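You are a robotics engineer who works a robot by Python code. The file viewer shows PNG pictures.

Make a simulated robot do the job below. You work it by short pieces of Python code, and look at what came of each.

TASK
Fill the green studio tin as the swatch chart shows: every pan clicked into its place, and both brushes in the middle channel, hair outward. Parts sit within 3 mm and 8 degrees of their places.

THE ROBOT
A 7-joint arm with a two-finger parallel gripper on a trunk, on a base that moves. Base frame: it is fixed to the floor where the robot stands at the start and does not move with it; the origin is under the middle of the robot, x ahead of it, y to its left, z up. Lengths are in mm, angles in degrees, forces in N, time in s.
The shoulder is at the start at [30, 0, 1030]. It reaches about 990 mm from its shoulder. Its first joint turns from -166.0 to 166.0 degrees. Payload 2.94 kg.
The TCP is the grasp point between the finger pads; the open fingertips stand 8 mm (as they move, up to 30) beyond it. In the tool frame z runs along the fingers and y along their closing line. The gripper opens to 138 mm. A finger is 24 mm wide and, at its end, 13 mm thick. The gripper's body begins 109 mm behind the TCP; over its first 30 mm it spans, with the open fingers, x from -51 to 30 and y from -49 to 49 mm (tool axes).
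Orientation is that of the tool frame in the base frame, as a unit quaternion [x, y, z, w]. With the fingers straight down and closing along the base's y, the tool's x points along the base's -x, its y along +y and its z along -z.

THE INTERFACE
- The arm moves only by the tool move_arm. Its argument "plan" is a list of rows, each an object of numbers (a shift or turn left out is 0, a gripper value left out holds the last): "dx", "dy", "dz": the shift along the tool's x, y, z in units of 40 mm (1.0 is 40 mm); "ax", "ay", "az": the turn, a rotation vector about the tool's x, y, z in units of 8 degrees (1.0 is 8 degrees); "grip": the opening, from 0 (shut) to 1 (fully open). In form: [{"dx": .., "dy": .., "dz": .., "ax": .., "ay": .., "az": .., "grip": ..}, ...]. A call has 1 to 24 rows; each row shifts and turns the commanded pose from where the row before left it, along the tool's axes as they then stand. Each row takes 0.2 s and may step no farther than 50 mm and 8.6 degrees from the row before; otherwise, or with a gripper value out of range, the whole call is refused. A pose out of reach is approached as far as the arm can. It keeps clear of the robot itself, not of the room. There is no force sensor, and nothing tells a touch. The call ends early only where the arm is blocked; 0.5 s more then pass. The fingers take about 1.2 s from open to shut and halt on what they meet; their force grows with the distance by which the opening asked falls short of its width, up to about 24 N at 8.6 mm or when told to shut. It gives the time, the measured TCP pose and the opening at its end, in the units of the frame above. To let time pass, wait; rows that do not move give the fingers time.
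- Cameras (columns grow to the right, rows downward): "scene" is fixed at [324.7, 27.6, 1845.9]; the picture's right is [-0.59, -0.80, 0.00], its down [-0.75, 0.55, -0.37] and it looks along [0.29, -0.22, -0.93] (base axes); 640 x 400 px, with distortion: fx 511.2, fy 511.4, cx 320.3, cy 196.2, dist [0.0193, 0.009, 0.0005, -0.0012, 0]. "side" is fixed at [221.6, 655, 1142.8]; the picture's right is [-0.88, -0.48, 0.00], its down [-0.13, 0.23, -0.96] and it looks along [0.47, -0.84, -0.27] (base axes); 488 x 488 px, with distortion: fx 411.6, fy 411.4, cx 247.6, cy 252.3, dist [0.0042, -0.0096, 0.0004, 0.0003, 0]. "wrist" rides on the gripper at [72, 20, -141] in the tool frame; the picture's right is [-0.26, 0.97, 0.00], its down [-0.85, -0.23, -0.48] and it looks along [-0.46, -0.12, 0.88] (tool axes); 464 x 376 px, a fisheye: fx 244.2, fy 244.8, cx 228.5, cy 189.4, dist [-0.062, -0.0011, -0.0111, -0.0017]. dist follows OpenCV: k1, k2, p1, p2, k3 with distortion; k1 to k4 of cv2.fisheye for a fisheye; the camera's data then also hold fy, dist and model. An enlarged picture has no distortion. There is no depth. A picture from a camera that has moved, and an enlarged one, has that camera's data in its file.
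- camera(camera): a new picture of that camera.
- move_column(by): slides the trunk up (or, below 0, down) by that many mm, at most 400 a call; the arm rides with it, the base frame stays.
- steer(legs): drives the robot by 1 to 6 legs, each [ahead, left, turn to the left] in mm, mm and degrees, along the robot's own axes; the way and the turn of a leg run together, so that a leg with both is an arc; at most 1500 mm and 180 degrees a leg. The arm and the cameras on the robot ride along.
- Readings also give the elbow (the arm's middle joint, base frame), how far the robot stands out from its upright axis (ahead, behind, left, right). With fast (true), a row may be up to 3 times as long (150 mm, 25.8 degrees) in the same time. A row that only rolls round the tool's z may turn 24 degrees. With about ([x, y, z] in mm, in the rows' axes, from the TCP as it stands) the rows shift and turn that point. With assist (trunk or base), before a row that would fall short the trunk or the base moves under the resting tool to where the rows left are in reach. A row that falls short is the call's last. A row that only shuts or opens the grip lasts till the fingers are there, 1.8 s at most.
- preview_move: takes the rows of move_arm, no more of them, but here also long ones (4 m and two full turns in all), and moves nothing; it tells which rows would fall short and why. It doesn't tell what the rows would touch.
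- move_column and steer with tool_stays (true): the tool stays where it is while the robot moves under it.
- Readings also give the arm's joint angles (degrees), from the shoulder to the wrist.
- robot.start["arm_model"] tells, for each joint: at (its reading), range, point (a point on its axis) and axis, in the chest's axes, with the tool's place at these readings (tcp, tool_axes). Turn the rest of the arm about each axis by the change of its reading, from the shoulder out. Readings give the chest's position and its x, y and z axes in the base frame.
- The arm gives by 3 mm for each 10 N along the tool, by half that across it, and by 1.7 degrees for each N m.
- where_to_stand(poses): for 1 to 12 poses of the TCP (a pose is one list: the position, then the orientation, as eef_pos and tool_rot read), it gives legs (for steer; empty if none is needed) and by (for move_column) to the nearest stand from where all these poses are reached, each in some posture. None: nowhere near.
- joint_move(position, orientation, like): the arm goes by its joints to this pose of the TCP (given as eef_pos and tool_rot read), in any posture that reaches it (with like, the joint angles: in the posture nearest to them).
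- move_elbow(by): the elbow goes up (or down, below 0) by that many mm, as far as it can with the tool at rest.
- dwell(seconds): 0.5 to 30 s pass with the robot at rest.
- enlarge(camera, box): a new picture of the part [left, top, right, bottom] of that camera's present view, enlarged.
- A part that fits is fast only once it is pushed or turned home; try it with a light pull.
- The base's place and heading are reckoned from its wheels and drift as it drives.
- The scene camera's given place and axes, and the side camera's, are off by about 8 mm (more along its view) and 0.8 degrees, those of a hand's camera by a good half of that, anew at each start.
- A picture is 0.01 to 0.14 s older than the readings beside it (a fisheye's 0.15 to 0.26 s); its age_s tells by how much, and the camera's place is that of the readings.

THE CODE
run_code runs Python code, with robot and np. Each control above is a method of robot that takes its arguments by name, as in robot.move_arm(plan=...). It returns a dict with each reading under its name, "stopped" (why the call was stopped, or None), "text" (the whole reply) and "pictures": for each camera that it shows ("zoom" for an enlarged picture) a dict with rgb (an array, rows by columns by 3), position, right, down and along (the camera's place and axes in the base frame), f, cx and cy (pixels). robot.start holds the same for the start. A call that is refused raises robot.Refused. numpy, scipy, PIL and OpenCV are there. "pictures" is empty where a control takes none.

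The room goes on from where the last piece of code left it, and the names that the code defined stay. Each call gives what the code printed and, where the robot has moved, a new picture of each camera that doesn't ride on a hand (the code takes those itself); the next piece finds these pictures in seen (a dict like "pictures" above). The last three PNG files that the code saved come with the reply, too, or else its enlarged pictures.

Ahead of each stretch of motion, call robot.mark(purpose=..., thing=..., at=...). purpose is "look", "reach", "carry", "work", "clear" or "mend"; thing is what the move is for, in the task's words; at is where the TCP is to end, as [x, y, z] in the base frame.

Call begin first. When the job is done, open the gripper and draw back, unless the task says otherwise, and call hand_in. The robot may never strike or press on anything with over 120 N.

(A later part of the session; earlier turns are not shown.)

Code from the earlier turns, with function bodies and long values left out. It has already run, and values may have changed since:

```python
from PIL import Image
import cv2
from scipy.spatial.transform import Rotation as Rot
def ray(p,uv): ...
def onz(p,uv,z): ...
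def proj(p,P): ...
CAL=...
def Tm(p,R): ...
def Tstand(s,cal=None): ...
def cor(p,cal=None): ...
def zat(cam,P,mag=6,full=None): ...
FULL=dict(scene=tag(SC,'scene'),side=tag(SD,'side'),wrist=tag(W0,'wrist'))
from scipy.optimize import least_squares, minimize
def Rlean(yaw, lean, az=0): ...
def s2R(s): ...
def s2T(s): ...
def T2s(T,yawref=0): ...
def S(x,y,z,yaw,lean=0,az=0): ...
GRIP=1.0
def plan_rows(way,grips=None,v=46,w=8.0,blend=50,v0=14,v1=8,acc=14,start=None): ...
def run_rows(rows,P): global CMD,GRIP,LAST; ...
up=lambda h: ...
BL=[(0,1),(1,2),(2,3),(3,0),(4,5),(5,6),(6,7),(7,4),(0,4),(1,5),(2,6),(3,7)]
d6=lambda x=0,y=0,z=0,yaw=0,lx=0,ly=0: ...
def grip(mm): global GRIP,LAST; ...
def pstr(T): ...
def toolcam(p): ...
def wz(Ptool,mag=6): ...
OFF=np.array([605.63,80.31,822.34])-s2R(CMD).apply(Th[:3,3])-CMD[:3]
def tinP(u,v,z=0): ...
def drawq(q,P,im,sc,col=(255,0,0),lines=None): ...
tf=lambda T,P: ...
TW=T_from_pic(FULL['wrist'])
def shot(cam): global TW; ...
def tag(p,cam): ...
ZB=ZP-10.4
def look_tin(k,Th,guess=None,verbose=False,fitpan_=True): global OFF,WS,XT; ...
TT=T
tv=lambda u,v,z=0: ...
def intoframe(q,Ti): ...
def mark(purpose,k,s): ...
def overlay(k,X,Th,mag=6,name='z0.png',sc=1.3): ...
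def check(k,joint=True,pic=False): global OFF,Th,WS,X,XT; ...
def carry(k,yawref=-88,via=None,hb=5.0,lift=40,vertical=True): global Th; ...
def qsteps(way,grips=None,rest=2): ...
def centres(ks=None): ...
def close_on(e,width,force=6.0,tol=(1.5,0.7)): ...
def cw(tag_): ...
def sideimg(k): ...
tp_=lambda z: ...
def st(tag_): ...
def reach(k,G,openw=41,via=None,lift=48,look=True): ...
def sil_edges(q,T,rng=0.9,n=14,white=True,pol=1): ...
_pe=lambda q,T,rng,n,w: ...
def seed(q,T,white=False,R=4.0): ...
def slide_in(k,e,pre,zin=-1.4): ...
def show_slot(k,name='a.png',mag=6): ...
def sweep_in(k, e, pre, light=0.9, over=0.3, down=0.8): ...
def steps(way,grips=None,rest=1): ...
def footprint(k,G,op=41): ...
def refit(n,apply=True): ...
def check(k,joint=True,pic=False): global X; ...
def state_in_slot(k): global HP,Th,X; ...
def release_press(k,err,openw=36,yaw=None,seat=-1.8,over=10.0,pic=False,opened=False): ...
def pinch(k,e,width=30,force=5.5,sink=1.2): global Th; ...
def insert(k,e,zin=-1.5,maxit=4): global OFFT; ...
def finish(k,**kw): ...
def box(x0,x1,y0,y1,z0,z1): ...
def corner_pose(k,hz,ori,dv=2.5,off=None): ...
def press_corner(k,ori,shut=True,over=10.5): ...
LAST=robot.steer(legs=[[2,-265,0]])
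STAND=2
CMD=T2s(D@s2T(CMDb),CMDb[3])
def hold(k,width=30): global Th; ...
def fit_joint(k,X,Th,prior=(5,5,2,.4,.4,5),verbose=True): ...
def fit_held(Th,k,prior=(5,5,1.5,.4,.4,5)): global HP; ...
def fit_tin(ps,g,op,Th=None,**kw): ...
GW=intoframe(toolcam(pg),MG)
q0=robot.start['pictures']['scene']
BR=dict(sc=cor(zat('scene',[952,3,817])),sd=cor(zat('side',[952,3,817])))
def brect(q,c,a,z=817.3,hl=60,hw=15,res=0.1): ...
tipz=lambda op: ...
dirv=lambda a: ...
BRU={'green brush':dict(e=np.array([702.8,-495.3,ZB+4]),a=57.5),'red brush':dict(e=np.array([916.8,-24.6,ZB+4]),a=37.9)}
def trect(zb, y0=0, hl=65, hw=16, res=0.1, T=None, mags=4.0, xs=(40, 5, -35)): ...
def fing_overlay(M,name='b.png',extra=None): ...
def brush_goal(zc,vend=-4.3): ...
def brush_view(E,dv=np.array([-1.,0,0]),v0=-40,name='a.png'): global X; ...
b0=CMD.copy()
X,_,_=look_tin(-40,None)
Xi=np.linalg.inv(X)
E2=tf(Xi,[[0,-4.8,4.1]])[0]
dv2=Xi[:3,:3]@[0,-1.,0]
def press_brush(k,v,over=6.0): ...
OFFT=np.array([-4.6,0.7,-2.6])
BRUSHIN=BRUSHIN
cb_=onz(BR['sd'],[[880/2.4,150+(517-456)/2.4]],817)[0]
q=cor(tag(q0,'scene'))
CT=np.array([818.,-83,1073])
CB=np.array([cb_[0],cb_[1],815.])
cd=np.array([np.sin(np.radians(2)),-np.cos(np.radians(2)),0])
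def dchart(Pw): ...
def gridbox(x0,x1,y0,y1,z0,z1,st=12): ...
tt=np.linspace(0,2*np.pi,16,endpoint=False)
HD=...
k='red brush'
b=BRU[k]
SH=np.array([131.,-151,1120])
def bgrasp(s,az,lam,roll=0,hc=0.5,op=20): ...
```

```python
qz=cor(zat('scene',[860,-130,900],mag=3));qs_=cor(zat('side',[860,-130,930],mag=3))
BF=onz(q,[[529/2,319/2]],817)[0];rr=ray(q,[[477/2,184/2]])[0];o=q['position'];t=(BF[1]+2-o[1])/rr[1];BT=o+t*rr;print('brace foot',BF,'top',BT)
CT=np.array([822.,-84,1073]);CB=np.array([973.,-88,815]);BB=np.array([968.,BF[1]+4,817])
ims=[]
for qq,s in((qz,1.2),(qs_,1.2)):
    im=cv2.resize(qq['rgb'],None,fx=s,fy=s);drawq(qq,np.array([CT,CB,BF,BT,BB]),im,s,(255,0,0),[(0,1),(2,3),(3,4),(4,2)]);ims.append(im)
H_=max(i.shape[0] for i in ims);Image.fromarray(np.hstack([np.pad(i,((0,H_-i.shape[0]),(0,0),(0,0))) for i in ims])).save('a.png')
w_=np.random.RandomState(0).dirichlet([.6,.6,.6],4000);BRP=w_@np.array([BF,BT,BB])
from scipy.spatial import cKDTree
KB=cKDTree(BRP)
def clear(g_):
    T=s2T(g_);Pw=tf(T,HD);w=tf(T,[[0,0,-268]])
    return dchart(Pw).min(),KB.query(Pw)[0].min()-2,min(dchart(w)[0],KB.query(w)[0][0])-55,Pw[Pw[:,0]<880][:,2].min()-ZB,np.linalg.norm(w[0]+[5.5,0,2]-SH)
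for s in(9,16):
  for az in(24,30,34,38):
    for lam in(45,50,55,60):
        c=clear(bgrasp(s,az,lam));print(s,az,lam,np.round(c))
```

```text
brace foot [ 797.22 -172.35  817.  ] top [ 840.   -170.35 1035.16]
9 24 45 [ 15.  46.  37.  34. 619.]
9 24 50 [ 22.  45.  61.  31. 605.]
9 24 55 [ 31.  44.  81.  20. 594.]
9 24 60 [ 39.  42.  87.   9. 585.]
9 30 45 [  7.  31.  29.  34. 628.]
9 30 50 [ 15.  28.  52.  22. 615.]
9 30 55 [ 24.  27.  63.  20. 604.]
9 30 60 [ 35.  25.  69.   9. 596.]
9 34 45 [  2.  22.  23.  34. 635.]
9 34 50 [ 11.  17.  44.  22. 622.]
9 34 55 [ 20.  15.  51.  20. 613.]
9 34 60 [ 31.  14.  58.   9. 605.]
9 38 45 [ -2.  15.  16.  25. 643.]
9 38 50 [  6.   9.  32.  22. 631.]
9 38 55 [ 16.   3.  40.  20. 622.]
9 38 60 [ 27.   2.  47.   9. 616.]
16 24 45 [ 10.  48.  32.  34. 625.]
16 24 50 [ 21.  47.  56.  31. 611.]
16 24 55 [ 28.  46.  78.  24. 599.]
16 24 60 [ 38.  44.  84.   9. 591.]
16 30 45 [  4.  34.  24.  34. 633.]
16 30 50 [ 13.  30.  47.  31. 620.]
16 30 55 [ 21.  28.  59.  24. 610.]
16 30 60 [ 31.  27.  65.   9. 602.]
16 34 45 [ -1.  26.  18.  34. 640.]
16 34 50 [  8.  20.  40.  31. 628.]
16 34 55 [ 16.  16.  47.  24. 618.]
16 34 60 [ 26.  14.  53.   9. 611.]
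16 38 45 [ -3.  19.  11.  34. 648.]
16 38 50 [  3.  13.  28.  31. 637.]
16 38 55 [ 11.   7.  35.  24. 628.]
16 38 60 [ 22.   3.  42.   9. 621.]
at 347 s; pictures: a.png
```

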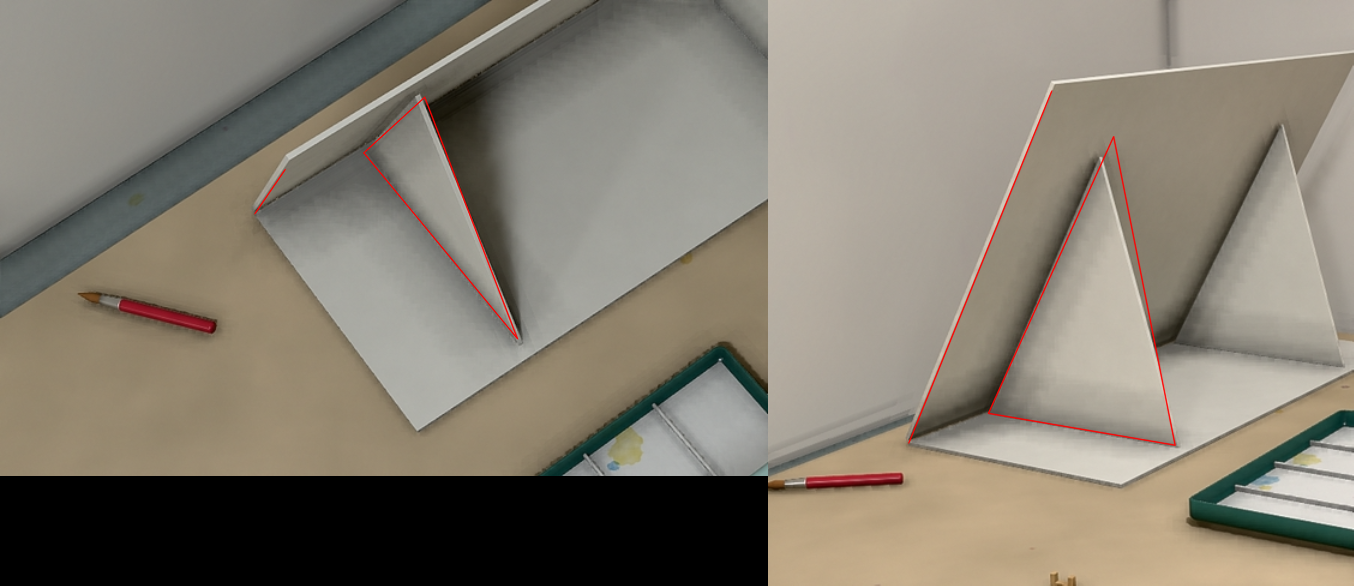

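```python
CT=np.array([820.,-83,1078])
for s,az,lam in((25,29,55),(20,30,55),(30,28,56),(36,27,57)):print(s,az,lam,np.round(clear(bgrasp(s,az,lam))))
SG,AZ,LAM=22,30,55;G=bgrasp(SG,AZ,LAM);print(G)
OFFR=np.array([-5.5,0.8,-2.6]);Gc=G-d6(*OFFR);inn=d6(*(-10*dirv(36)))+up(12)
Hc=Gc+inn
w1=CMD+up(45)+d6(10,10);w2=S(650,-70,905,-10,36,48);w3=Hc+d6(-70,8,16)
rows,P=plan_rows([w1,w2,w3,Hc],[None,28/138,None,None],blend=[30,90,45],v0=14,v1=3,acc=9,w=8.4);rows.append(dict(grip=28/138));P=np.vstack([P,P[-1]])
print(len(rows));print(robot.preview_move(plan=rows[:24])['text'])
for p in P:print(p[:6].round(),np.round(clear(p[:6]+d6(*OFFR))))
```

```text
25 29 55 [ 20.  33.  58.  24. 615.]
20 30 55 [ 19.  29.  57.  24. 613.]
30 28 56 [ 22.  38.  60.  21. 615.]
36 27 57 [ 21.  42.  62.  18. 616.]
[916.74 -21.14 839.53  30.    47.63  27.5 ]
24
every row is in reach
[ 534. -203.  865.  -87.    0.    0.] [245. 236. 239.  19. 407.]
[ 540. -197.  886.  -87.    0.    0.] [237. 233. 239.  40. 412.]
[ 549. -187.  898.  -82.    2.    2.] [229. 223. 240.  50. 415.]
[ 559. -176.  898.  -75.    4.    4.] [223. 212. 240.  49. 415.]
[ 569. -164.  899.  -68.    6.    7.] [217. 201. 240.  48. 414.]
[ 579. -152.  900.  -60.    8.    9.] [212. 192. 239.  47. 414.]
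[ 590. -140.  901.  -53.   11.   12.] [207. 186. 239.  47. 413.]
[ 600. -128.  901.  -46.   13.   14.] [203. 183. 238.  46. 413.]
[ 611. -116.  902.  -38.   15.   17.] [199. 182. 236.  46. 413.]
[ 621. -104.  903.  -31.   18.   20.] [192. 182. 234.  45. 413.]
[632. -92. 904. -23.  20.  22.] [186. 173. 232.  44. 413.]
[646. -80. 903. -16.  23.  24.] [178. 160. 227.  43. 417.]
[666. -70. 901.  -9.  26.  26.] [167. 145. 217.  41. 424.]
[691. -60. 897.  -2.  29.  27.] [154. 129. 204.  38. 436.]
[721. -52. 892.   5.  33.  27.] [139. 116. 187.  34. 452.]
[752. -44. 887.  11.  37.  27.] [121. 102. 170.  31. 470.]
[784. -35. 881.  18.  40.  27.] [102.  88. 153.  28. 490.]
[816. -27. 875.  24.  44.  27.] [ 84.  76. 137.  27. 512.]
[852. -23. 868.  29.  47.  27.] [ 62.  62. 114.  23. 542.]
[880. -24. 862.  30.  48.  27.] [ 42.  48.  93.  17. 569.]
[900. -26. 857.  30.  48.  27.] [ 28.  37.  78.  28. 589.]
[911. -27. 855.  30.  48.  27.] [ 19.  30.  66.  32. 601.]
[914. -28. 854.  30.  48.  27.] [ 17.  29.  63.  32. 604.]
[914. -28. 854.  30.  48.  27.] [ 17.  29.  63.  32. 604.]
at 347 s; pictures: scene, side
```

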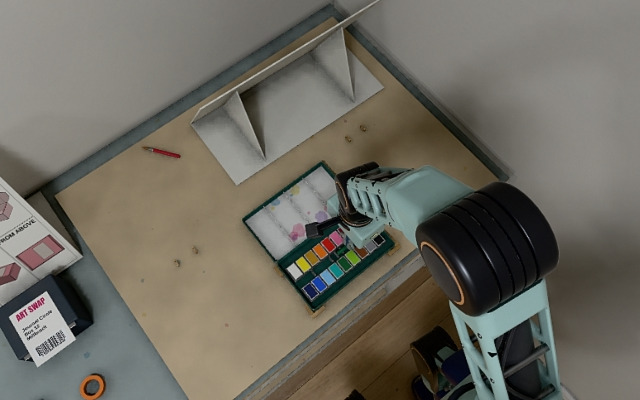

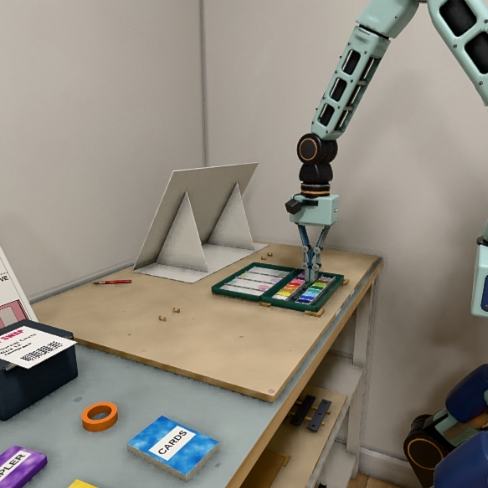

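```python
M=TT@XT;T=s2T(Hc+d6(*OFFR))
for nm,pts in(('body',gridbox(-30,30,-49,49,-109,-170)),('box25',gridbox(-51,-30,-25,25,-109,-170)),('box49',gridbox(-51,-30,-49,49,-109,-170)),('fingers',gridbox(-14,14,-42,42,-60,-109))):print(nm,dchart(tf(T,pts)).min().round())
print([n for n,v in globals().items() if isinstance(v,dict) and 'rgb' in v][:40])
B=zat('scene',tf(M,[[-40,0,-140]])[0],mag=5);im=cv2.resize(B['rgb'],None,fx=1.5,fy=1.5);drawq(cor(B),tf(M,box(-51,-30,-25,25,-109,-170)),im,1.5,(255,0,0),BL);Image.fromarray(im).save('a.png')
qw=cor(GW) if False else None
```

```text
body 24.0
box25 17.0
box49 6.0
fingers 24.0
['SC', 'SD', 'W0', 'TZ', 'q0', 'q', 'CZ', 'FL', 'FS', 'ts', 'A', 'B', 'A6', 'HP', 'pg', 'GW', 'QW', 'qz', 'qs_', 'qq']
at 347 s; pictures: a.png
```

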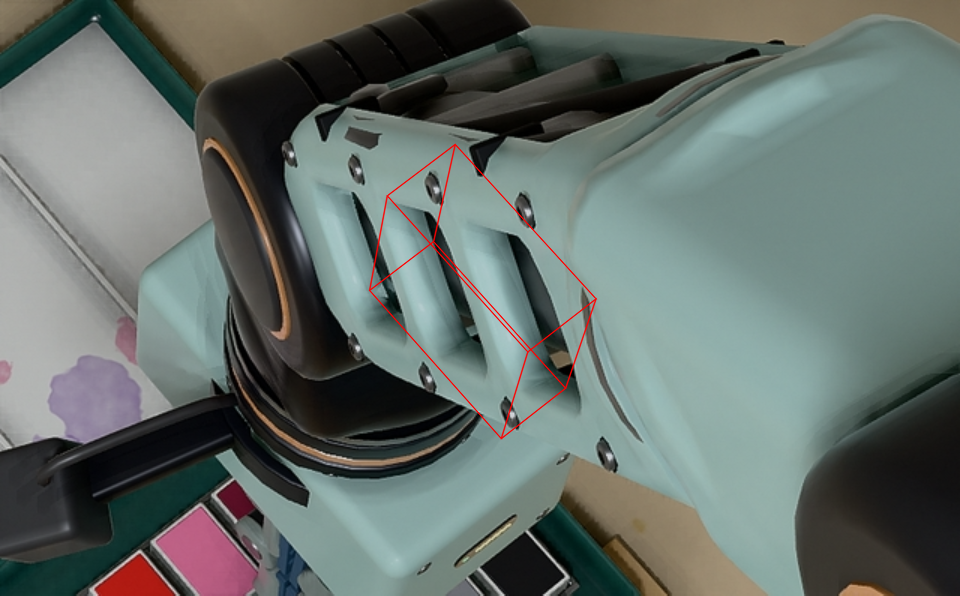

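```python
Hc=Gc+d6(*(-14*dirv(36)))+up(12);w3=Hc+d6(-70,8,16)
rows,P=plan_rows([w1,w2,w3,Hc],[None,28/138,None,None],blend=[30,90,45],v0=14,v1=2,acc=9,w=8.4);rows.append(dict(grip=28/138));P=np.vstack([P,P[-1]]);print(len(rows))
pv=robot.preview_move(plan=rows[:24])['text'];assert 'every row' in pv and len(rows)<=24
mark('reach',k,G);r=run_rows(rows,P);print('t',r['clock'],'q',r['joint angles'],'open',r['opening'],r['chest position'])
CAL['stand'][2]=np.array([-2.0,-2.0,-0.1])
FULL['wrist']=shot('wrist');M=Tstand(STAND)@TW;print('reading-cmd',T2s(M,CMD[3])-CMD,np.round(clear(T2s(M,CMD[3]))))
axis=np.array([b['e'],b['e']+92*dirv(b['a'])]);fing_overlay(M,extra=axis)
def top_overlay(M,name='a.png',extra=None,mag=6):
    op=LAST['opening'];zt=tipz(op);B=cor(zat('scene',tf(M,[[0,0,25]])[0],mag));s=2.5;im=np.clip(cv2.resize(B['rgb'],None,fx=s,fy=s,interpolation=cv2.INTER_CUBIC)*1.2,0,255).astype(np.uint8)
    drawq(B,tf(M,[[12,op/2,zt],[-12,op/2,zt],[12,-op/2,zt],[-12,-op/2,zt]]),im,s,(255,255,0),[(0,1),(2,3)])
    drawq(B,tf(M,[[-14,sg*(op/2+13.5),zt-38.7] for sg in(1,-1)]),im,s)
    if extra is not None:drawq(B,extra,im,s,(0,255,255),[(i,i+1) for i in range(len(extra)-1)])
    c=(proj(B,tf(M,[[0,0,25]]))[0]*s).astype(int);Image.fromarray(im[max(c[1]-350,0):c[1]+350,max(c[0]-550,0):c[0]+550]).save(name)
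top_overlay(M,extra=axis)
B=zat('side',tf(M,[[0,0,-100]])[0],mag=3);Image.fromarray(cv2.resize(B['rgb'],None,fx=1.8,fy=1.8,interpolation=cv2.INTER_CUBIC)).save('c.png')
```

```text
24
t 351.5 q [23.7, 71.4, 41.9, 78.5, -14.6, -5.0, -37.5] open 27.2 [103.0, -153.3, 1123.0]
reading-cmd [-5.5   0.09 -3.74 -0.26  0.13 -0.32] [ 20.  28.  66.  31. 600.]
at 351 s; pictures: scene, side, b.png, a.png, c.png
```

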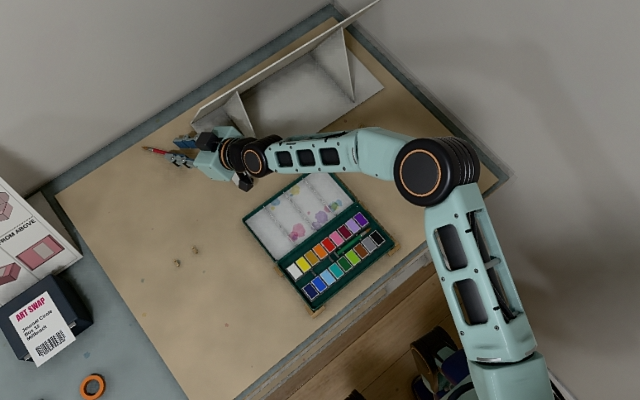

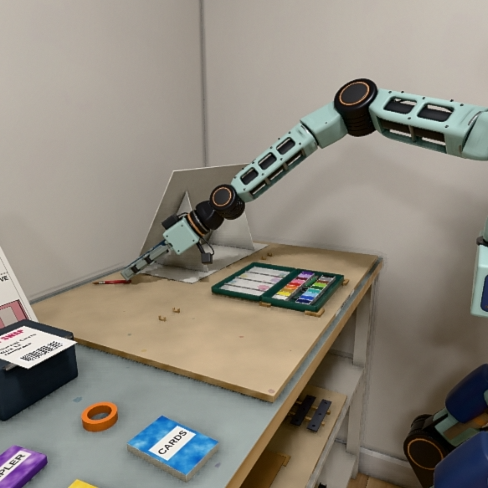

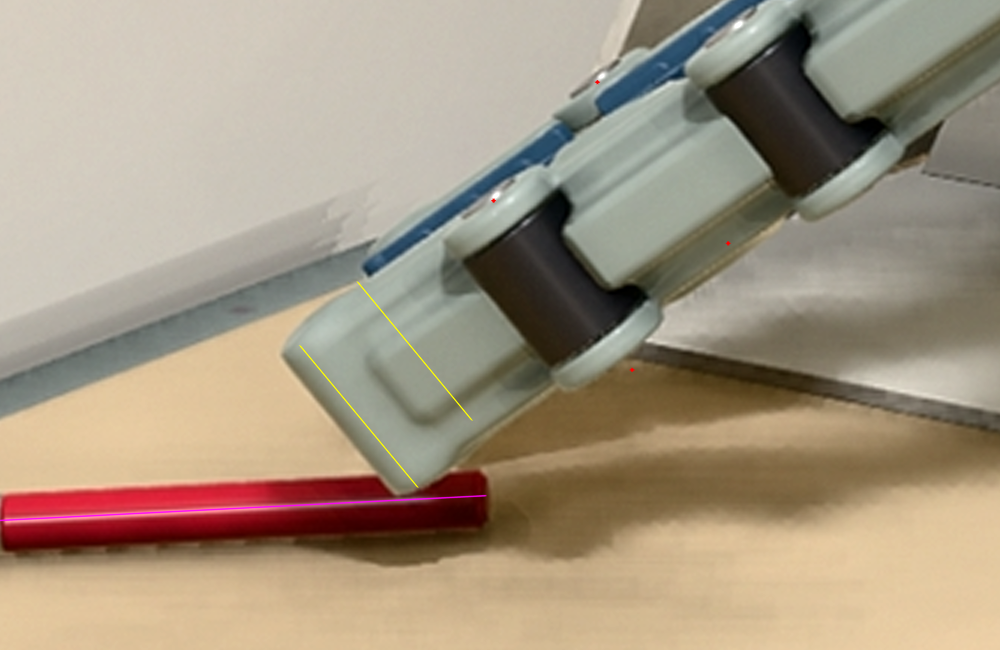

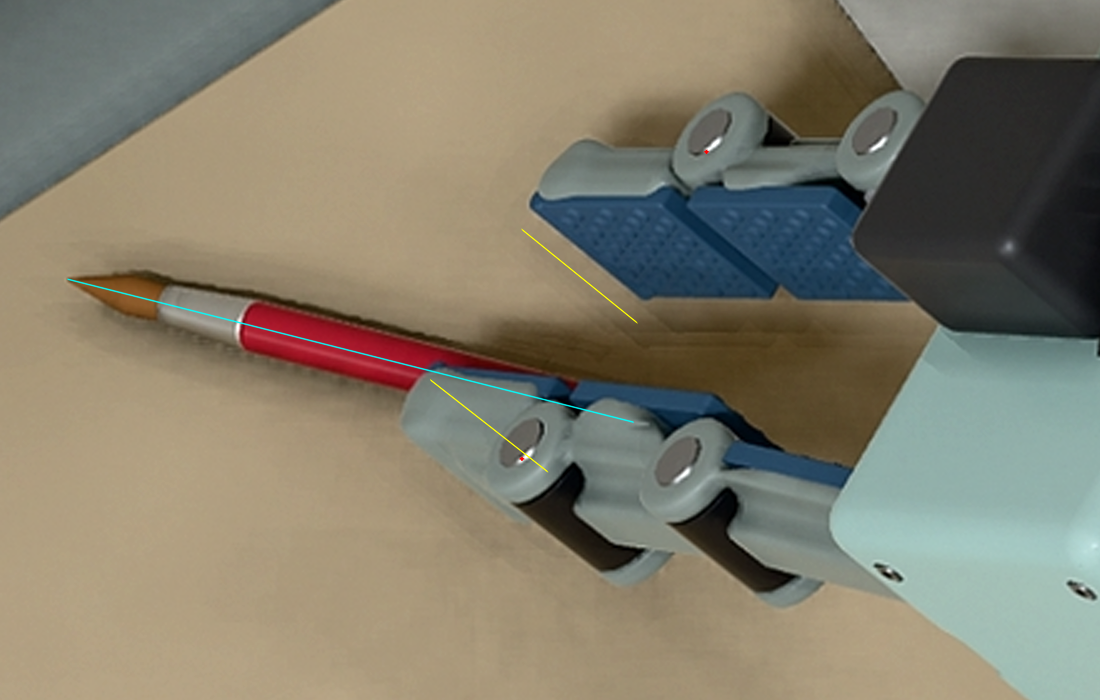

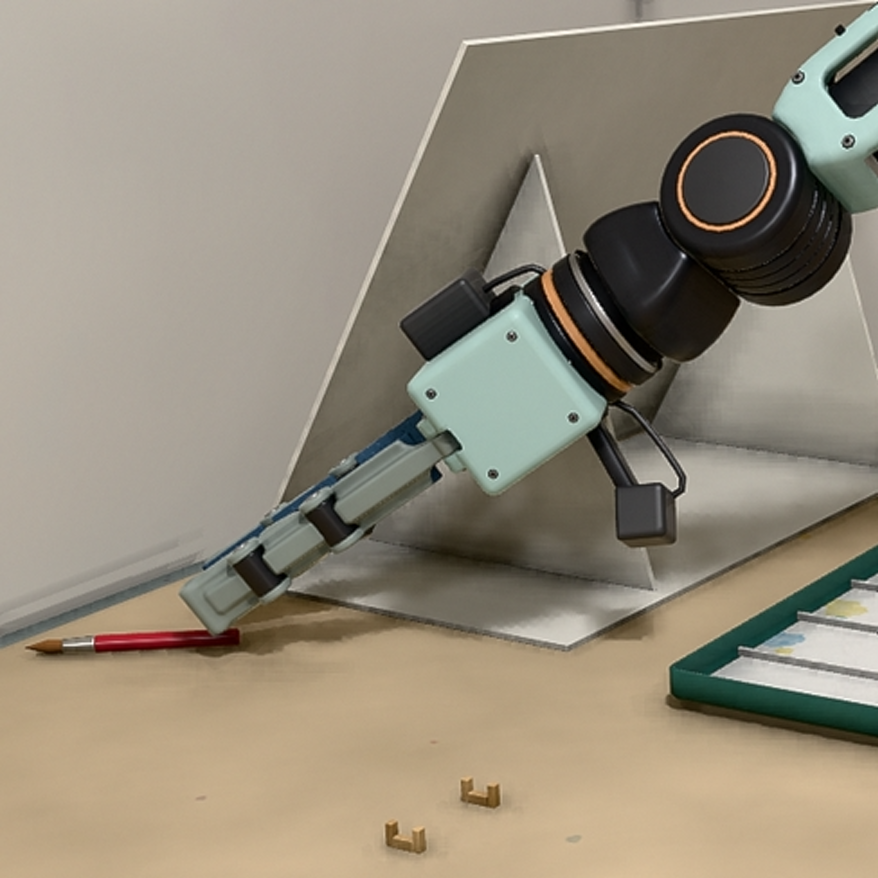

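```python
def shift_from(M,dsc,dsd):
    op=LAST['opening'];Pm=tf(M,[[-14,0,tipz(op)-38.7]])[0];q1=cor(zat('scene',tf(M,[[0,0,25]])[0]));q2=cor(zat('side',tf(M,[[0,0,10]])[0]))
    f=lambda v:np.r_[(proj(q1,[Pm+v])[0]-proj(q1,[Pm])[0])*2.5-dsc,(proj(q2,[Pm+v])[0]-proj(q2,[Pm])[0])*3-dsd]
    s=least_squares(f,np.zeros(3));print('shift',s.x,'res',s.fun);return s.x
v=shift_from(M,[2,-18.5],[-2.5,-4]);M1=M.copy();M1[:3,3]+=v
print('true-cmd',T2s(M1,CMD[3])-CMD)
Mi=np.linalg.inv(M1);p=wz(tf(Mi,[b['e']+25*dirv(b['a'])])[0],5);s=2;im=cv2.resize(p['rgb'],None,fx=s,fy=s,interpolation=cv2.INTER_CUBIC)
t=np.linspace(0,2*np.pi,16,endpoint=False);ring=b['e']+4*np.outer(np.cos(t),dirv(b['a']+90))+4*np.outer(np.sin(t),[0,0,1])
drawq(toolcam(p),tf(Mi,ring),im,s,(255,255,0),[(i,(i+1)%16) for i in range(16)]);drawq(toolcam(p),tf(Mi,axis),im,s,(255,255,0),[(0,1)]);Image.fromarray(im).save('a.png')
print('corners',tf(M1,[[11.3,sg*13.6,tipz(27.2)-.3] for sg in(1,-1)])-[0,0,ZB])
```

```text
shift [ 2.42 -1.87 -0.24] res [ 0.95  0.4  -0.89 -0.34]
true-cmd [-3.08 -1.78 -3.98 -0.26  0.13 -0.32]
corners [[916.32 -11.5   10.79]
 [929.8  -35.13  10.83]]
at 351 s; pictures: a.png
```

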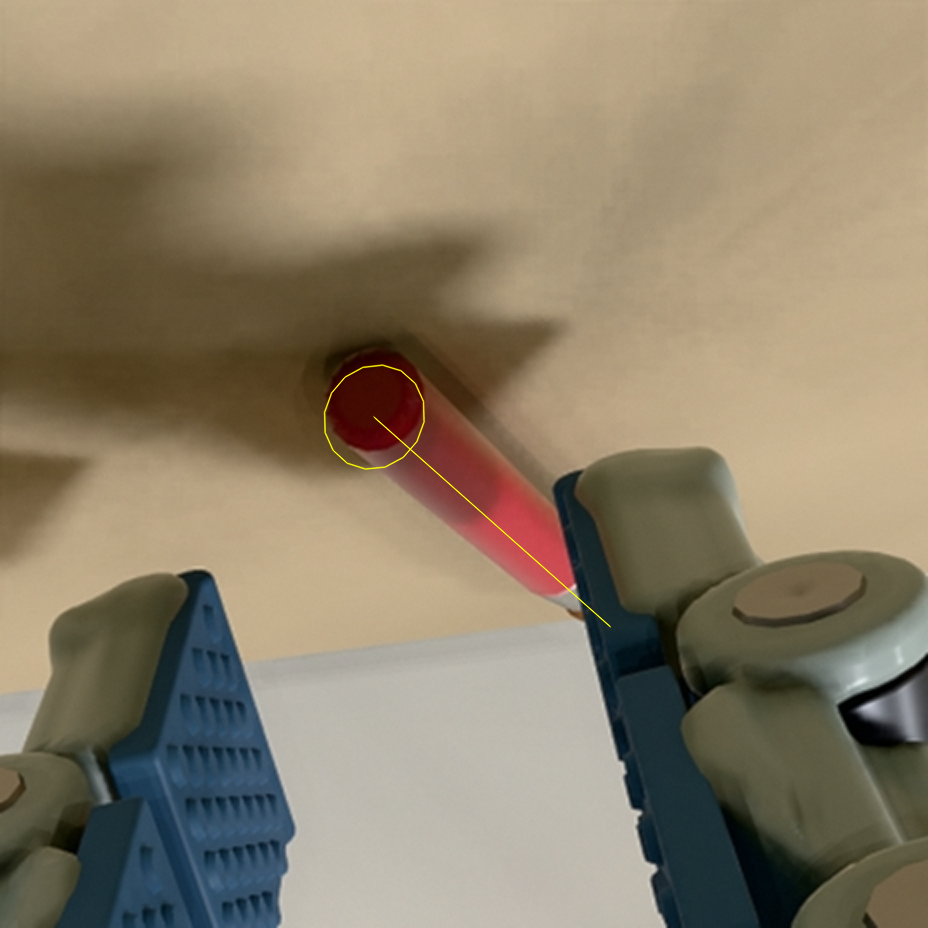

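```python
d=d6(8.7,10.4,-11.5);b0=CMD.copy();print(np.round(clear(T2s(M1,CMD[3])+d)))
qsteps([b0+d*np.r_[.45,.45,.3,0,0,0],b0+d*np.r_[.85,.85,.7,0,0,0],b0+d],[None,23/138,None],rest=2)
def red_look():
    global M,M1
    FULL['wrist']=shot('wrist');M=Tstand(STAND)@TW;M1=M.copy();M1[:3,3]+=v;op=LAST['opening']
    print('open',op,'q',LAST['joint angles'],'true-cmd',T2s(M1,CMD[3])-CMD,'corners',tf(M1,[[11.3,sg*op/2,tipz(op)-.3] for sg in(1,-1)])-[0,0,ZB])
    fing_overlay(M1,extra=axis);top_overlay(M1,extra=axis)
    Mi=np.linalg.inv(M1);p=wz(tf(Mi,[b['e']+15*dirv(b['a'])])[0],6);s=1.6;im=cv2.resize(p['rgb'],None,fx=s,fy=s,interpolation=cv2.INTER_CUBIC)
    drawq(toolcam(p),tf(Mi,ring),im,s,(255,255,0),[(i,(i+1)%16) for i in range(16)]);drawq(toolcam(p),tf(Mi,axis),im,s,(255,255,0),[(0,1)]);Image.fromarray(im).save('c.png')
red_look()
```

```text
[ 20.  30.  57.  23. 614.]
open 23.2 q [21.3, 73.2, 41.1, 75.4, -14.3, -4.8, -37.3] true-cmd [-2.11 -1.51 -2.32 -0.3   0.26 -0.47] corners [[926.88  -2.73   1.08]
 [938.34 -22.9    1.17]]
at 353 s; pictures: scene, side, b.png, a.png, c.png
```

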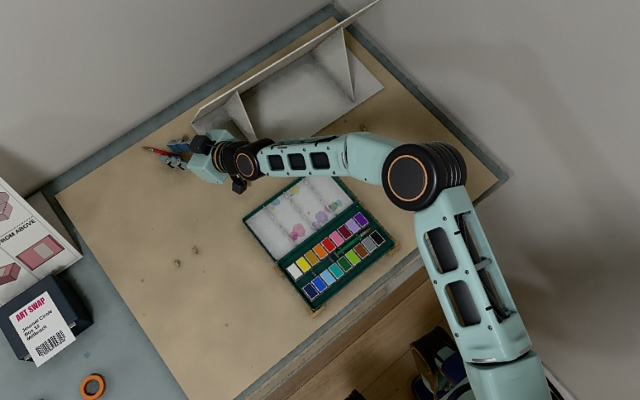

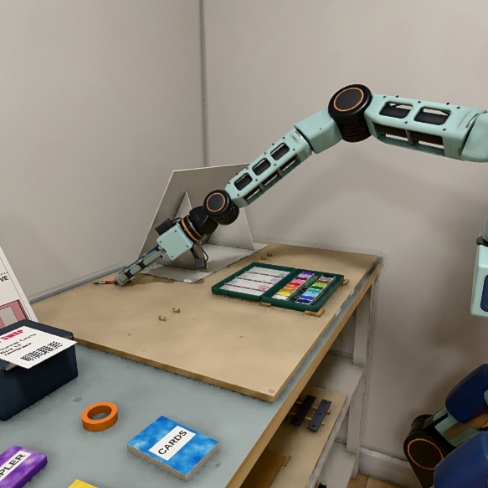

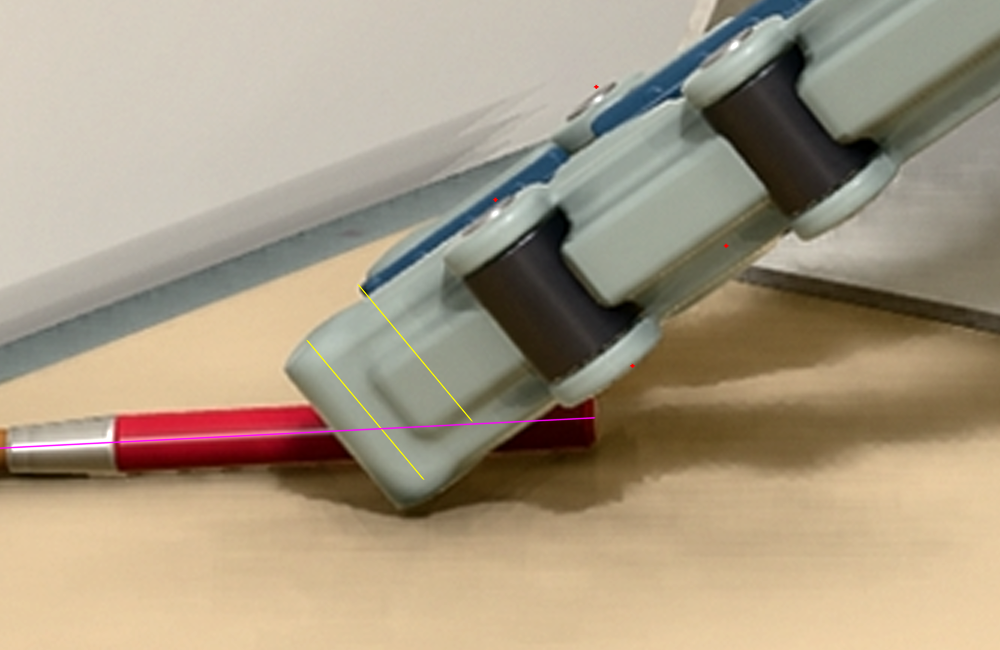

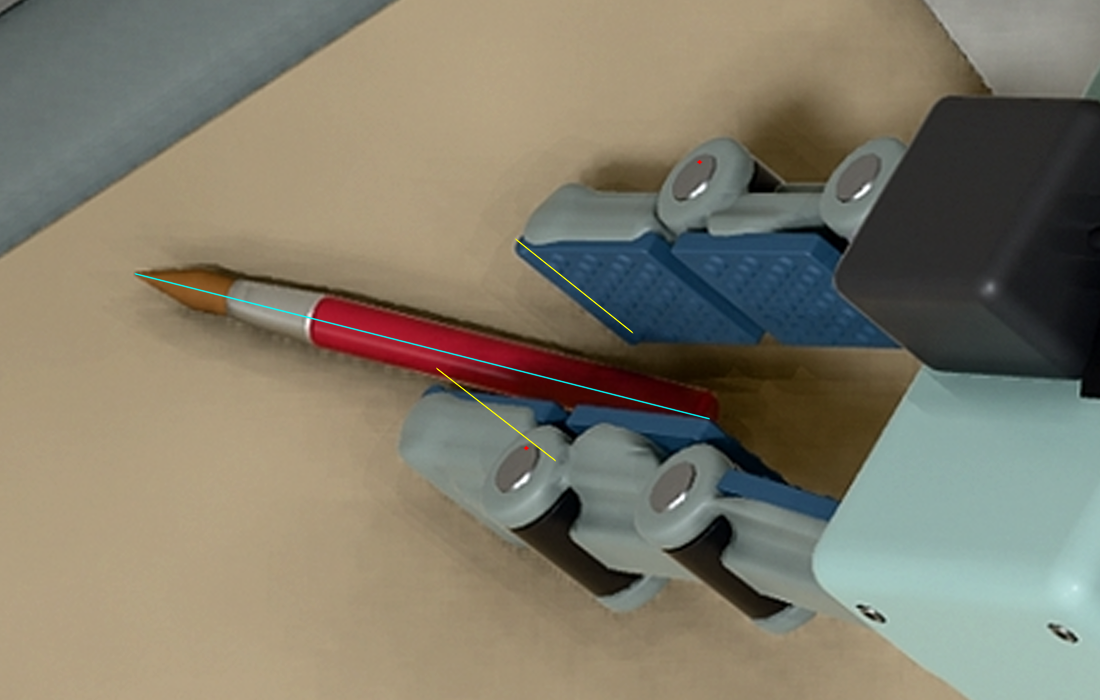

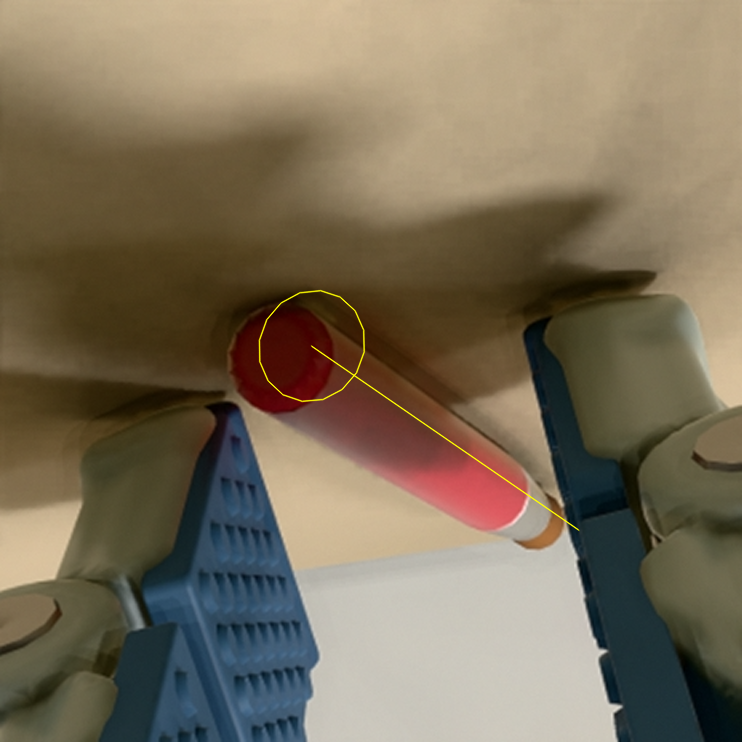

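```python
v=np.zeros(3);b0=CMD.copy();d=d6(1.0,-1.8,-1.5)
qsteps([b0+d*.6,b0+d],[None,14/138],rest=1);grip(1.0);red_look()
```

```text
open 7.8 q [21.8, 73.8, 41.7, 74.9, -14.9, -4.5, -37.6] true-cmd [-4.53 -1.18 -2.55 -0.44  0.28 -0.29] corners [[928.12 -11.42   0.35]
 [931.97 -18.21   0.34]]
at 359 s; pictures: scene, side, b.png, a.png, c.png
```

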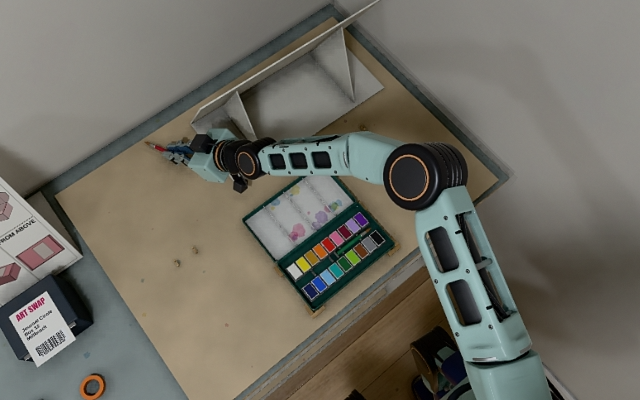

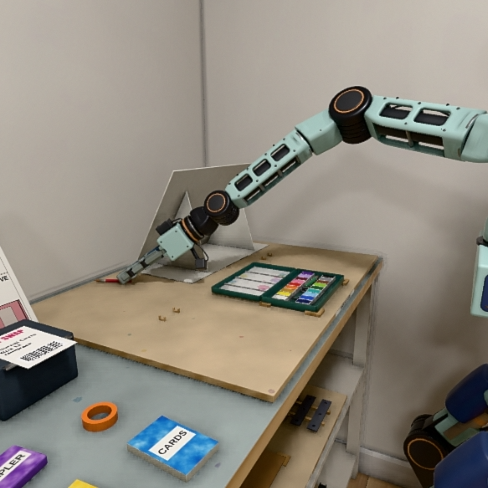

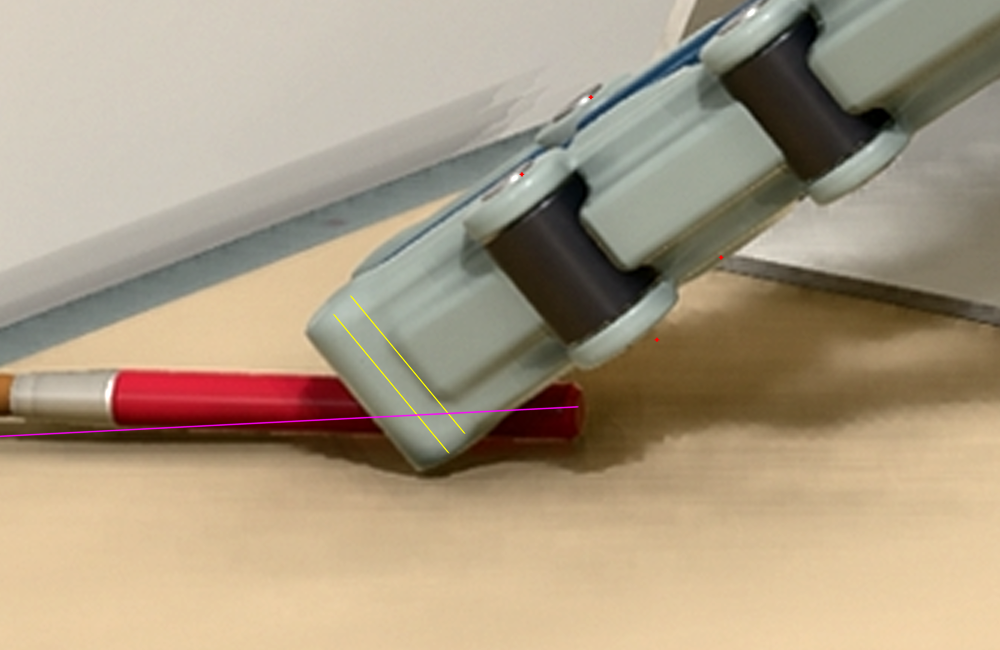

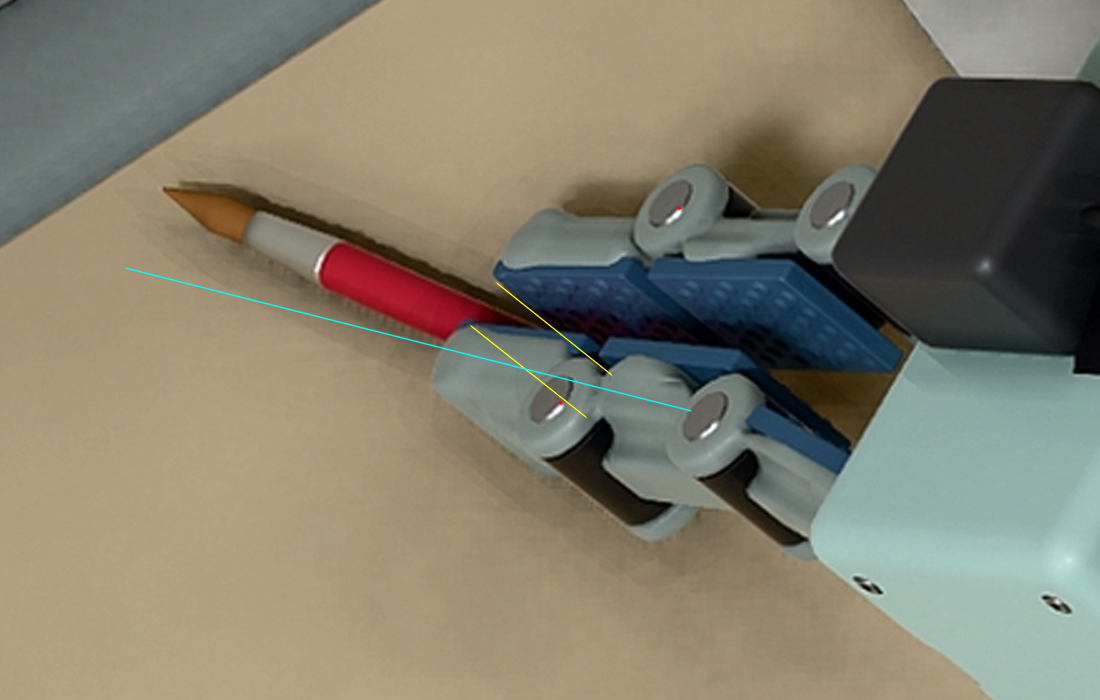

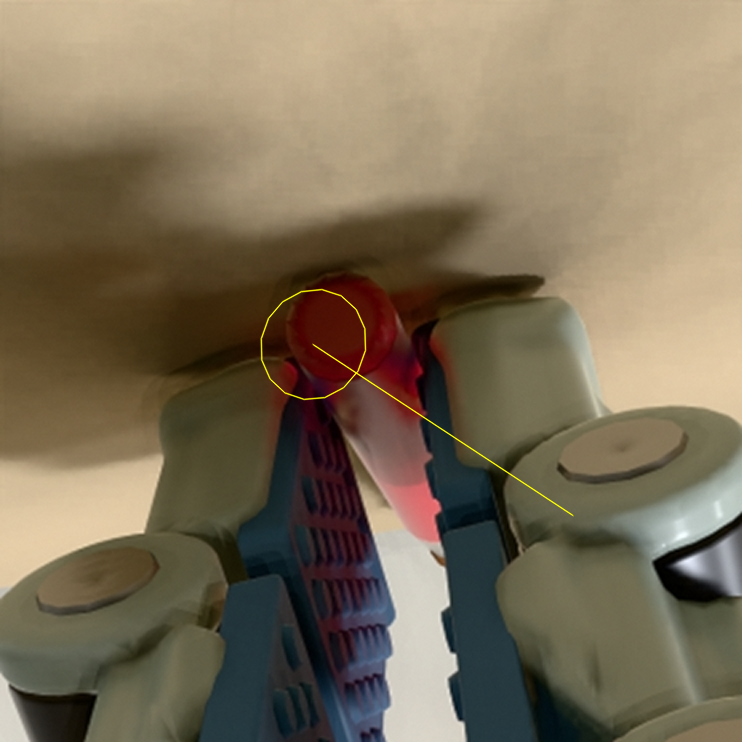

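```python
Bs=cor(zat('side',tf(M,[[0,0,10]])[0]));c=(proj(Bs,tf(M,[[0,0,10]]))[0]*3).astype(int);org=np.array([max(c[0]-500,0),max(c[1]-300,0)])
Mi=np.linalg.inv(M);qs=intoframe(Bs,Mi)
def on_mid(q,uv,y=0.1):
    d=ray(q,[uv])[0];o=q['position'];return o+d*(y-o[1])/d[1]
hs=np.array([-7,5.])   # hinge offset seen in this view
pe=on_mid(qs,(org+np.array([578,411])-hs+.5)/3-.5);pf=on_mid(qs,(org+np.array([112,397])-hs+.5)/3-.5)
DV=(pf-pe)/np.linalg.norm(pf-pe);print(pe,pf,np.linalg.norm(pf-pe),DV,'pitch',np.degrees(np.arcsin((M[:3,:3]@DV)[2])))
p=wz(pe,6);s=1.6;im=cv2.resize(p['rgb'],None,fx=s,fy=s,interpolation=cv2.INTER_CUBIC);n2=np.cross(DV,[0,1,0])
rg=pe+4*np.outer(np.cos(t),[0,1,0])+4*np.outer(np.sin(t),n2);drawq(toolcam(p),rg,im,s,(255,255,0),[(i,(i+1)%16) for i in range(16)]);drawq(toolcam(p),np.array([pe,pe+62*DV,pe+92*DV]),im,s,(255,255,0),[(0,1),(1,2)]);Image.fromarray(im).save('c.png')
CO=np.array([11.5,0,tipz(7.8)-.2]);print('corner below axis',(CO-pe)@n2,'at s',(CO-pe)@DV)
lamR=np.degrees(np.arctan2(-DV[0],DV[2]));lamR=90-lamR;print('lean for a level brush',lamR)
def red_goal(zc,vend=4.1,u=0):
    az=pstr(TT)[3]+90;s=S(0,0,0,az,lamR,az);s[:3]=tinP(u,vend,zc)-s2R(s).apply(pe);return s
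Gb=red_goal(19);print(Gb,s2R(Gb).apply(DV))
OFFT=np.array([-4.8,0.5,-2.6]);Gc=Gb-d6(*OFFT)
w1=CMD+d6(-14,-4,16);w2=CMD+d6(-120,8,45);w3=S(660,-70,905,60,lamR,60)
rows,P=plan_rows([w1,w2,w3,Gc+up(32),Gc],blend=[14,60,90,24],v0=9,v1=2,acc=9,w=8.2);rows+=[dict(grip=GRIP)]*2;P=np.vstack([P,P[-1],P[-1]])
print(len(rows),robot.preview_move(plan=rows[:24])['text'])
for p in P:
    T=s2T(p[:6]+d6(*OFFT));H_=tf(T,HD);intin=(H_[:,0]<720)&(H_[:,1]<-45)&(H_[:,1]>-290)
    print(p[:6].round(),np.round(clear(p[:6]+d6(*OFFT))),'low over tin',H_[intin,2].min().round() if intin.any() else None,'ymin',H_[:,1].min().round(),'tip',tf(T,[pe+92*DV])[0].round())
```

```text
[17.94  0.1  10.2 ] [-19.68   0.1   60.14] 62.52068863696333 [-0.6  0.   0.8] pitch 2.0954850008847465
corner below axis -5.295457318176915 at s 17.73839321756035
lean for a level brush 53.007714349919134
[ 525.34 -159.19  860.3    91.97   -1.83   52.98] [-0.03  1.   -0.  ]
18 every row is in reach
[915. -23. 848.  30.  48.  27.] [ 21.  31.  62.  30. 607.] low over tin 955.0 ymin -155.0 tip [988.  22. 828.]
[901. -25. 858.  30.  48.  27.] [ 26.  37.  77.  28. 591.] low over tin 876.0 ymin -156.0 tip [974.  21. 838.]
[876. -22. 866.  30.  48.  27.] [ 44.  51.  95.  21. 565.] low over tin 861.0 ymin -154.0 tip [949.  24. 846.]
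[842. -19. 875.  30.  48.  28.] [ 69.  71. 123.  30. 530.] low over tin 870.0 ymin -150.0 tip [915.  27. 855.]
[799. -19. 885.  32.  46.  29.] [ 97.  96. 156.  40. 492.] low over tin 882.0 ymin -156.0 tip [870.  29. 864.]
[758. -31. 892.  39.  41.  33.] [121. 106. 179.  47. 466.] low over tin 893.0 ymin -182.0 tip [822.  26. 869.]
[721. -46. 897.  47.  36.  38.] [143. 119. 194.  51. 452.] low over tin 881.0 ymin -213.0 tip [777.  20. 872.]
[684. -62. 901.  55.  30.  42.] [164. 136. 207.  55. 444.] low over tin 869.0 ymin -244.0 tip [730.  12. 876.]
[649. -80. 902.  63.  24.  46.] [184. 154. 218.  57. 441.] low over tin 870.0 ymin -273.0 tip [684.  -0. 877.]
[ 615. -101.  901.   71.   17.   48.] [204. 174. 224.  56. 445.] low over tin 869.0 ymin -302.0 tip [639. -17. 876.]
[ 583. -123.  899.   79.   10.   50.] [222. 197. 228.  53. 452.] low over tin 867.0 ymin -330.0 tip [595. -36. 873.]
[ 556. -142.  897.   86.    4.   52.] [236. 220. 232.  51. 460.] low over tin 865.0 ymin -352.0 tip [558. -52. 872.]
[ 536. -156.  893.   90.   -1.   53.] [248. 238. 235.  48. 467.] low over tin 861.0 ymin -368.0 tip [530. -66. 869.]
[ 530. -160.  876.   92.   -2.   53.] [256. 241. 239.  31. 471.] low over tin 844.0 ymin -373.0 tip [522. -70. 853.]
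[ 530. -160.  865.   92.   -2.   53.] [260. 239. 241.  20. 473.] low over tin 833.0 ymin -373.0 tip [522. -70. 842.]
[ 530. -160.  863.   92.   -2.   53.] [260. 239. 242.  18. 474.] low over tin 831.0 ymin -373.0 tip [522. -70. 840.]
[ 530. -160.  863.   92.   -2.   53.] [260. 239. 242.  18. 474.] low over tin 831.0 ymin -373.0 tip [522. -70. 840.]
[ 530. -160.  863.   92.   -2.   53.] [260. 239. 242.  18. 474.] low over tin 831.0 ymin -373.0 tip [522. -70. 840.]
at 359 s; pictures: scene, side, c.png
```

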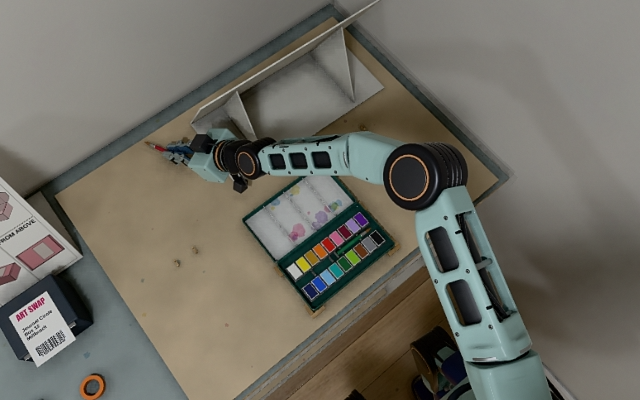

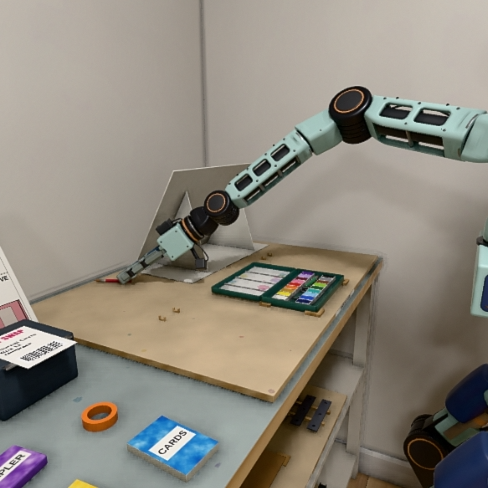

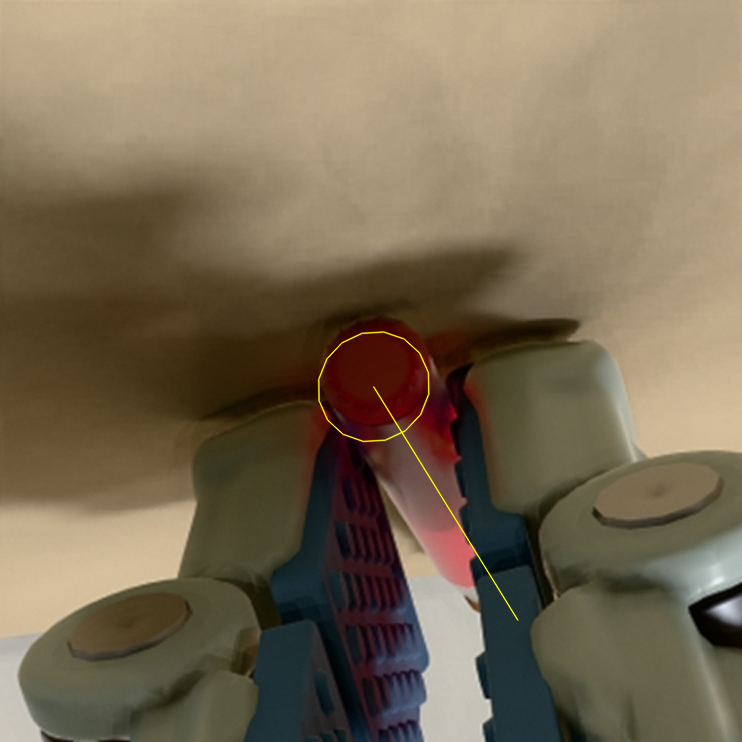

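```python
pe=pe-1.0*n2*np.sign((M[:3,:3]@n2)[2]);pe[1]=0.3;DV=DV+[0,-0.03,0];DV/=np.linalg.norm(DV)
def red_goal(zc,vend=4.1,u=0):
    az=pstr(TT)[3]+90;s=S(0,0,0,az,lamR,az);w=s2R(s).apply(DV);da=az-np.degrees(np.arctan2(w[1],w[0]));s=S(0,0,0,az+da,lamR,az+da)
    s[:3]=tinP(u,vend,zc)-s2R(s).apply(pe);return s
Gb=red_goal(19);Gc=Gb-d6(*OFFT);print(Gb);mark('carry',k,red_goal(12))
rows,P=plan_rows([w1,w2,w3,Gc+up(32),Gc],blend=[14,60,90,24],v0=9,v1=2,acc=9,w=8.2);rows+=[dict(grip=GRIP)]*2;P=np.vstack([P,P[-1],P[-1]])
assert 'every row' in robot.preview_move(plan=rows)['text']
r=run_rows(rows,P);print('t',r['clock'],'q',r['joint angles'],'open',r['opening'],r['elbow'])
CAL['stand'][2]=np.array([-1.4,-2.5,-0.1])
def red_view():
    global M,Bsc,Bsd
    FULL['wrist']=shot('wrist');M=Tstand(STAND)@TW;Xr=np.linalg.inv(TT)@M;print('by readings: end',tf(Xr,[pe])[0],'tip',tf(Xr,[pe+92*DV])[0],'corner',tf(Xr,[CO])[0],'off',T2s(M,CMD[3])-CMD)
    ax=tf(M,[pe,pe+62*DV,pe+92*DV]);Bsc=cor(zat('scene',tinP(0,45,10)));Bsd=cor(zat('side',tinP(0,45,10)));ims=[]
    for B,s,nm in((Bsc,2.5,'a.png'),(Bsd,3,'b.png')):
        im=np.clip(cv2.resize(B['rgb'],None,fx=s,fy=s,interpolation=cv2.INTER_CUBIC)*1.2,0,255).astype(np.uint8);drawq(B,ax,im,s,(0,255,255),[(0,1),(1,2)])
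        drawq(B,tf(M,[[-14,sg*(LAST['opening']/2+13.5),tipz(LAST['opening'])-38.7] for sg in(1,-1)]),im,s)
        c=(proj(B,[tinP(0,45,12)])[0]*s).astype(int);o=np.array([max(c[0]-500,0),max(c[1]-400,0)]);B['org']=o;B['s']=s;Image.fromarray(im[o[1]:o[1]+800,o[0]:o[0]+1000]).save(nm)
    p=wz(pe,5);s=1.6;im=cv2.resize(p['rgb'],None,fx=s,fy=s,interpolation=cv2.INTER_CUBIC);n2=np.cross(DV,[0,1,0])
    rg=pe+4*np.outer(np.cos(t),[0,1,0])+4*np.outer(np.sin(t),n2);drawq(toolcam(p),rg,im,s,(255,255,0),[(i,(i+1)%16) for i in range(16)]);drawq(toolcam(p),np.array([pe,pe+62*DV,pe+92*DV]),im,s,(255,255,0),[(0,1),(1,2)])
    for vv in(0,14,60):drawq(toolcam(p),tf(np.linalg.inv(Xr),[[-7.5,vv-2,5],[7.5,vv-2,5],[7.5,vv+2,5],[-7.5,vv+2,5]]),im,s,(255,0,0),BL[:4])
    Image.fromarray(im).save('c.png')
red_view()
```

```text
[ 525.46 -159.17  861.3    93.69   -3.41   52.9 ]
t 362.3 q [80.2, 88.4, 74.1, 108.2, -37.5, 61.0, -88.2] open 7.8 [229.9, -500.9, 1121.5]
by readings: end [-0.22  3.12 17.93] tip [ 0.3  95.12 17.95] corner [-0.35 20.86 13.64] off [-5.01 -0.49 -3.67 -0.28  0.36  0.03]
at 362 s; pictures: scene, side, a.png, b.png, c.png
```

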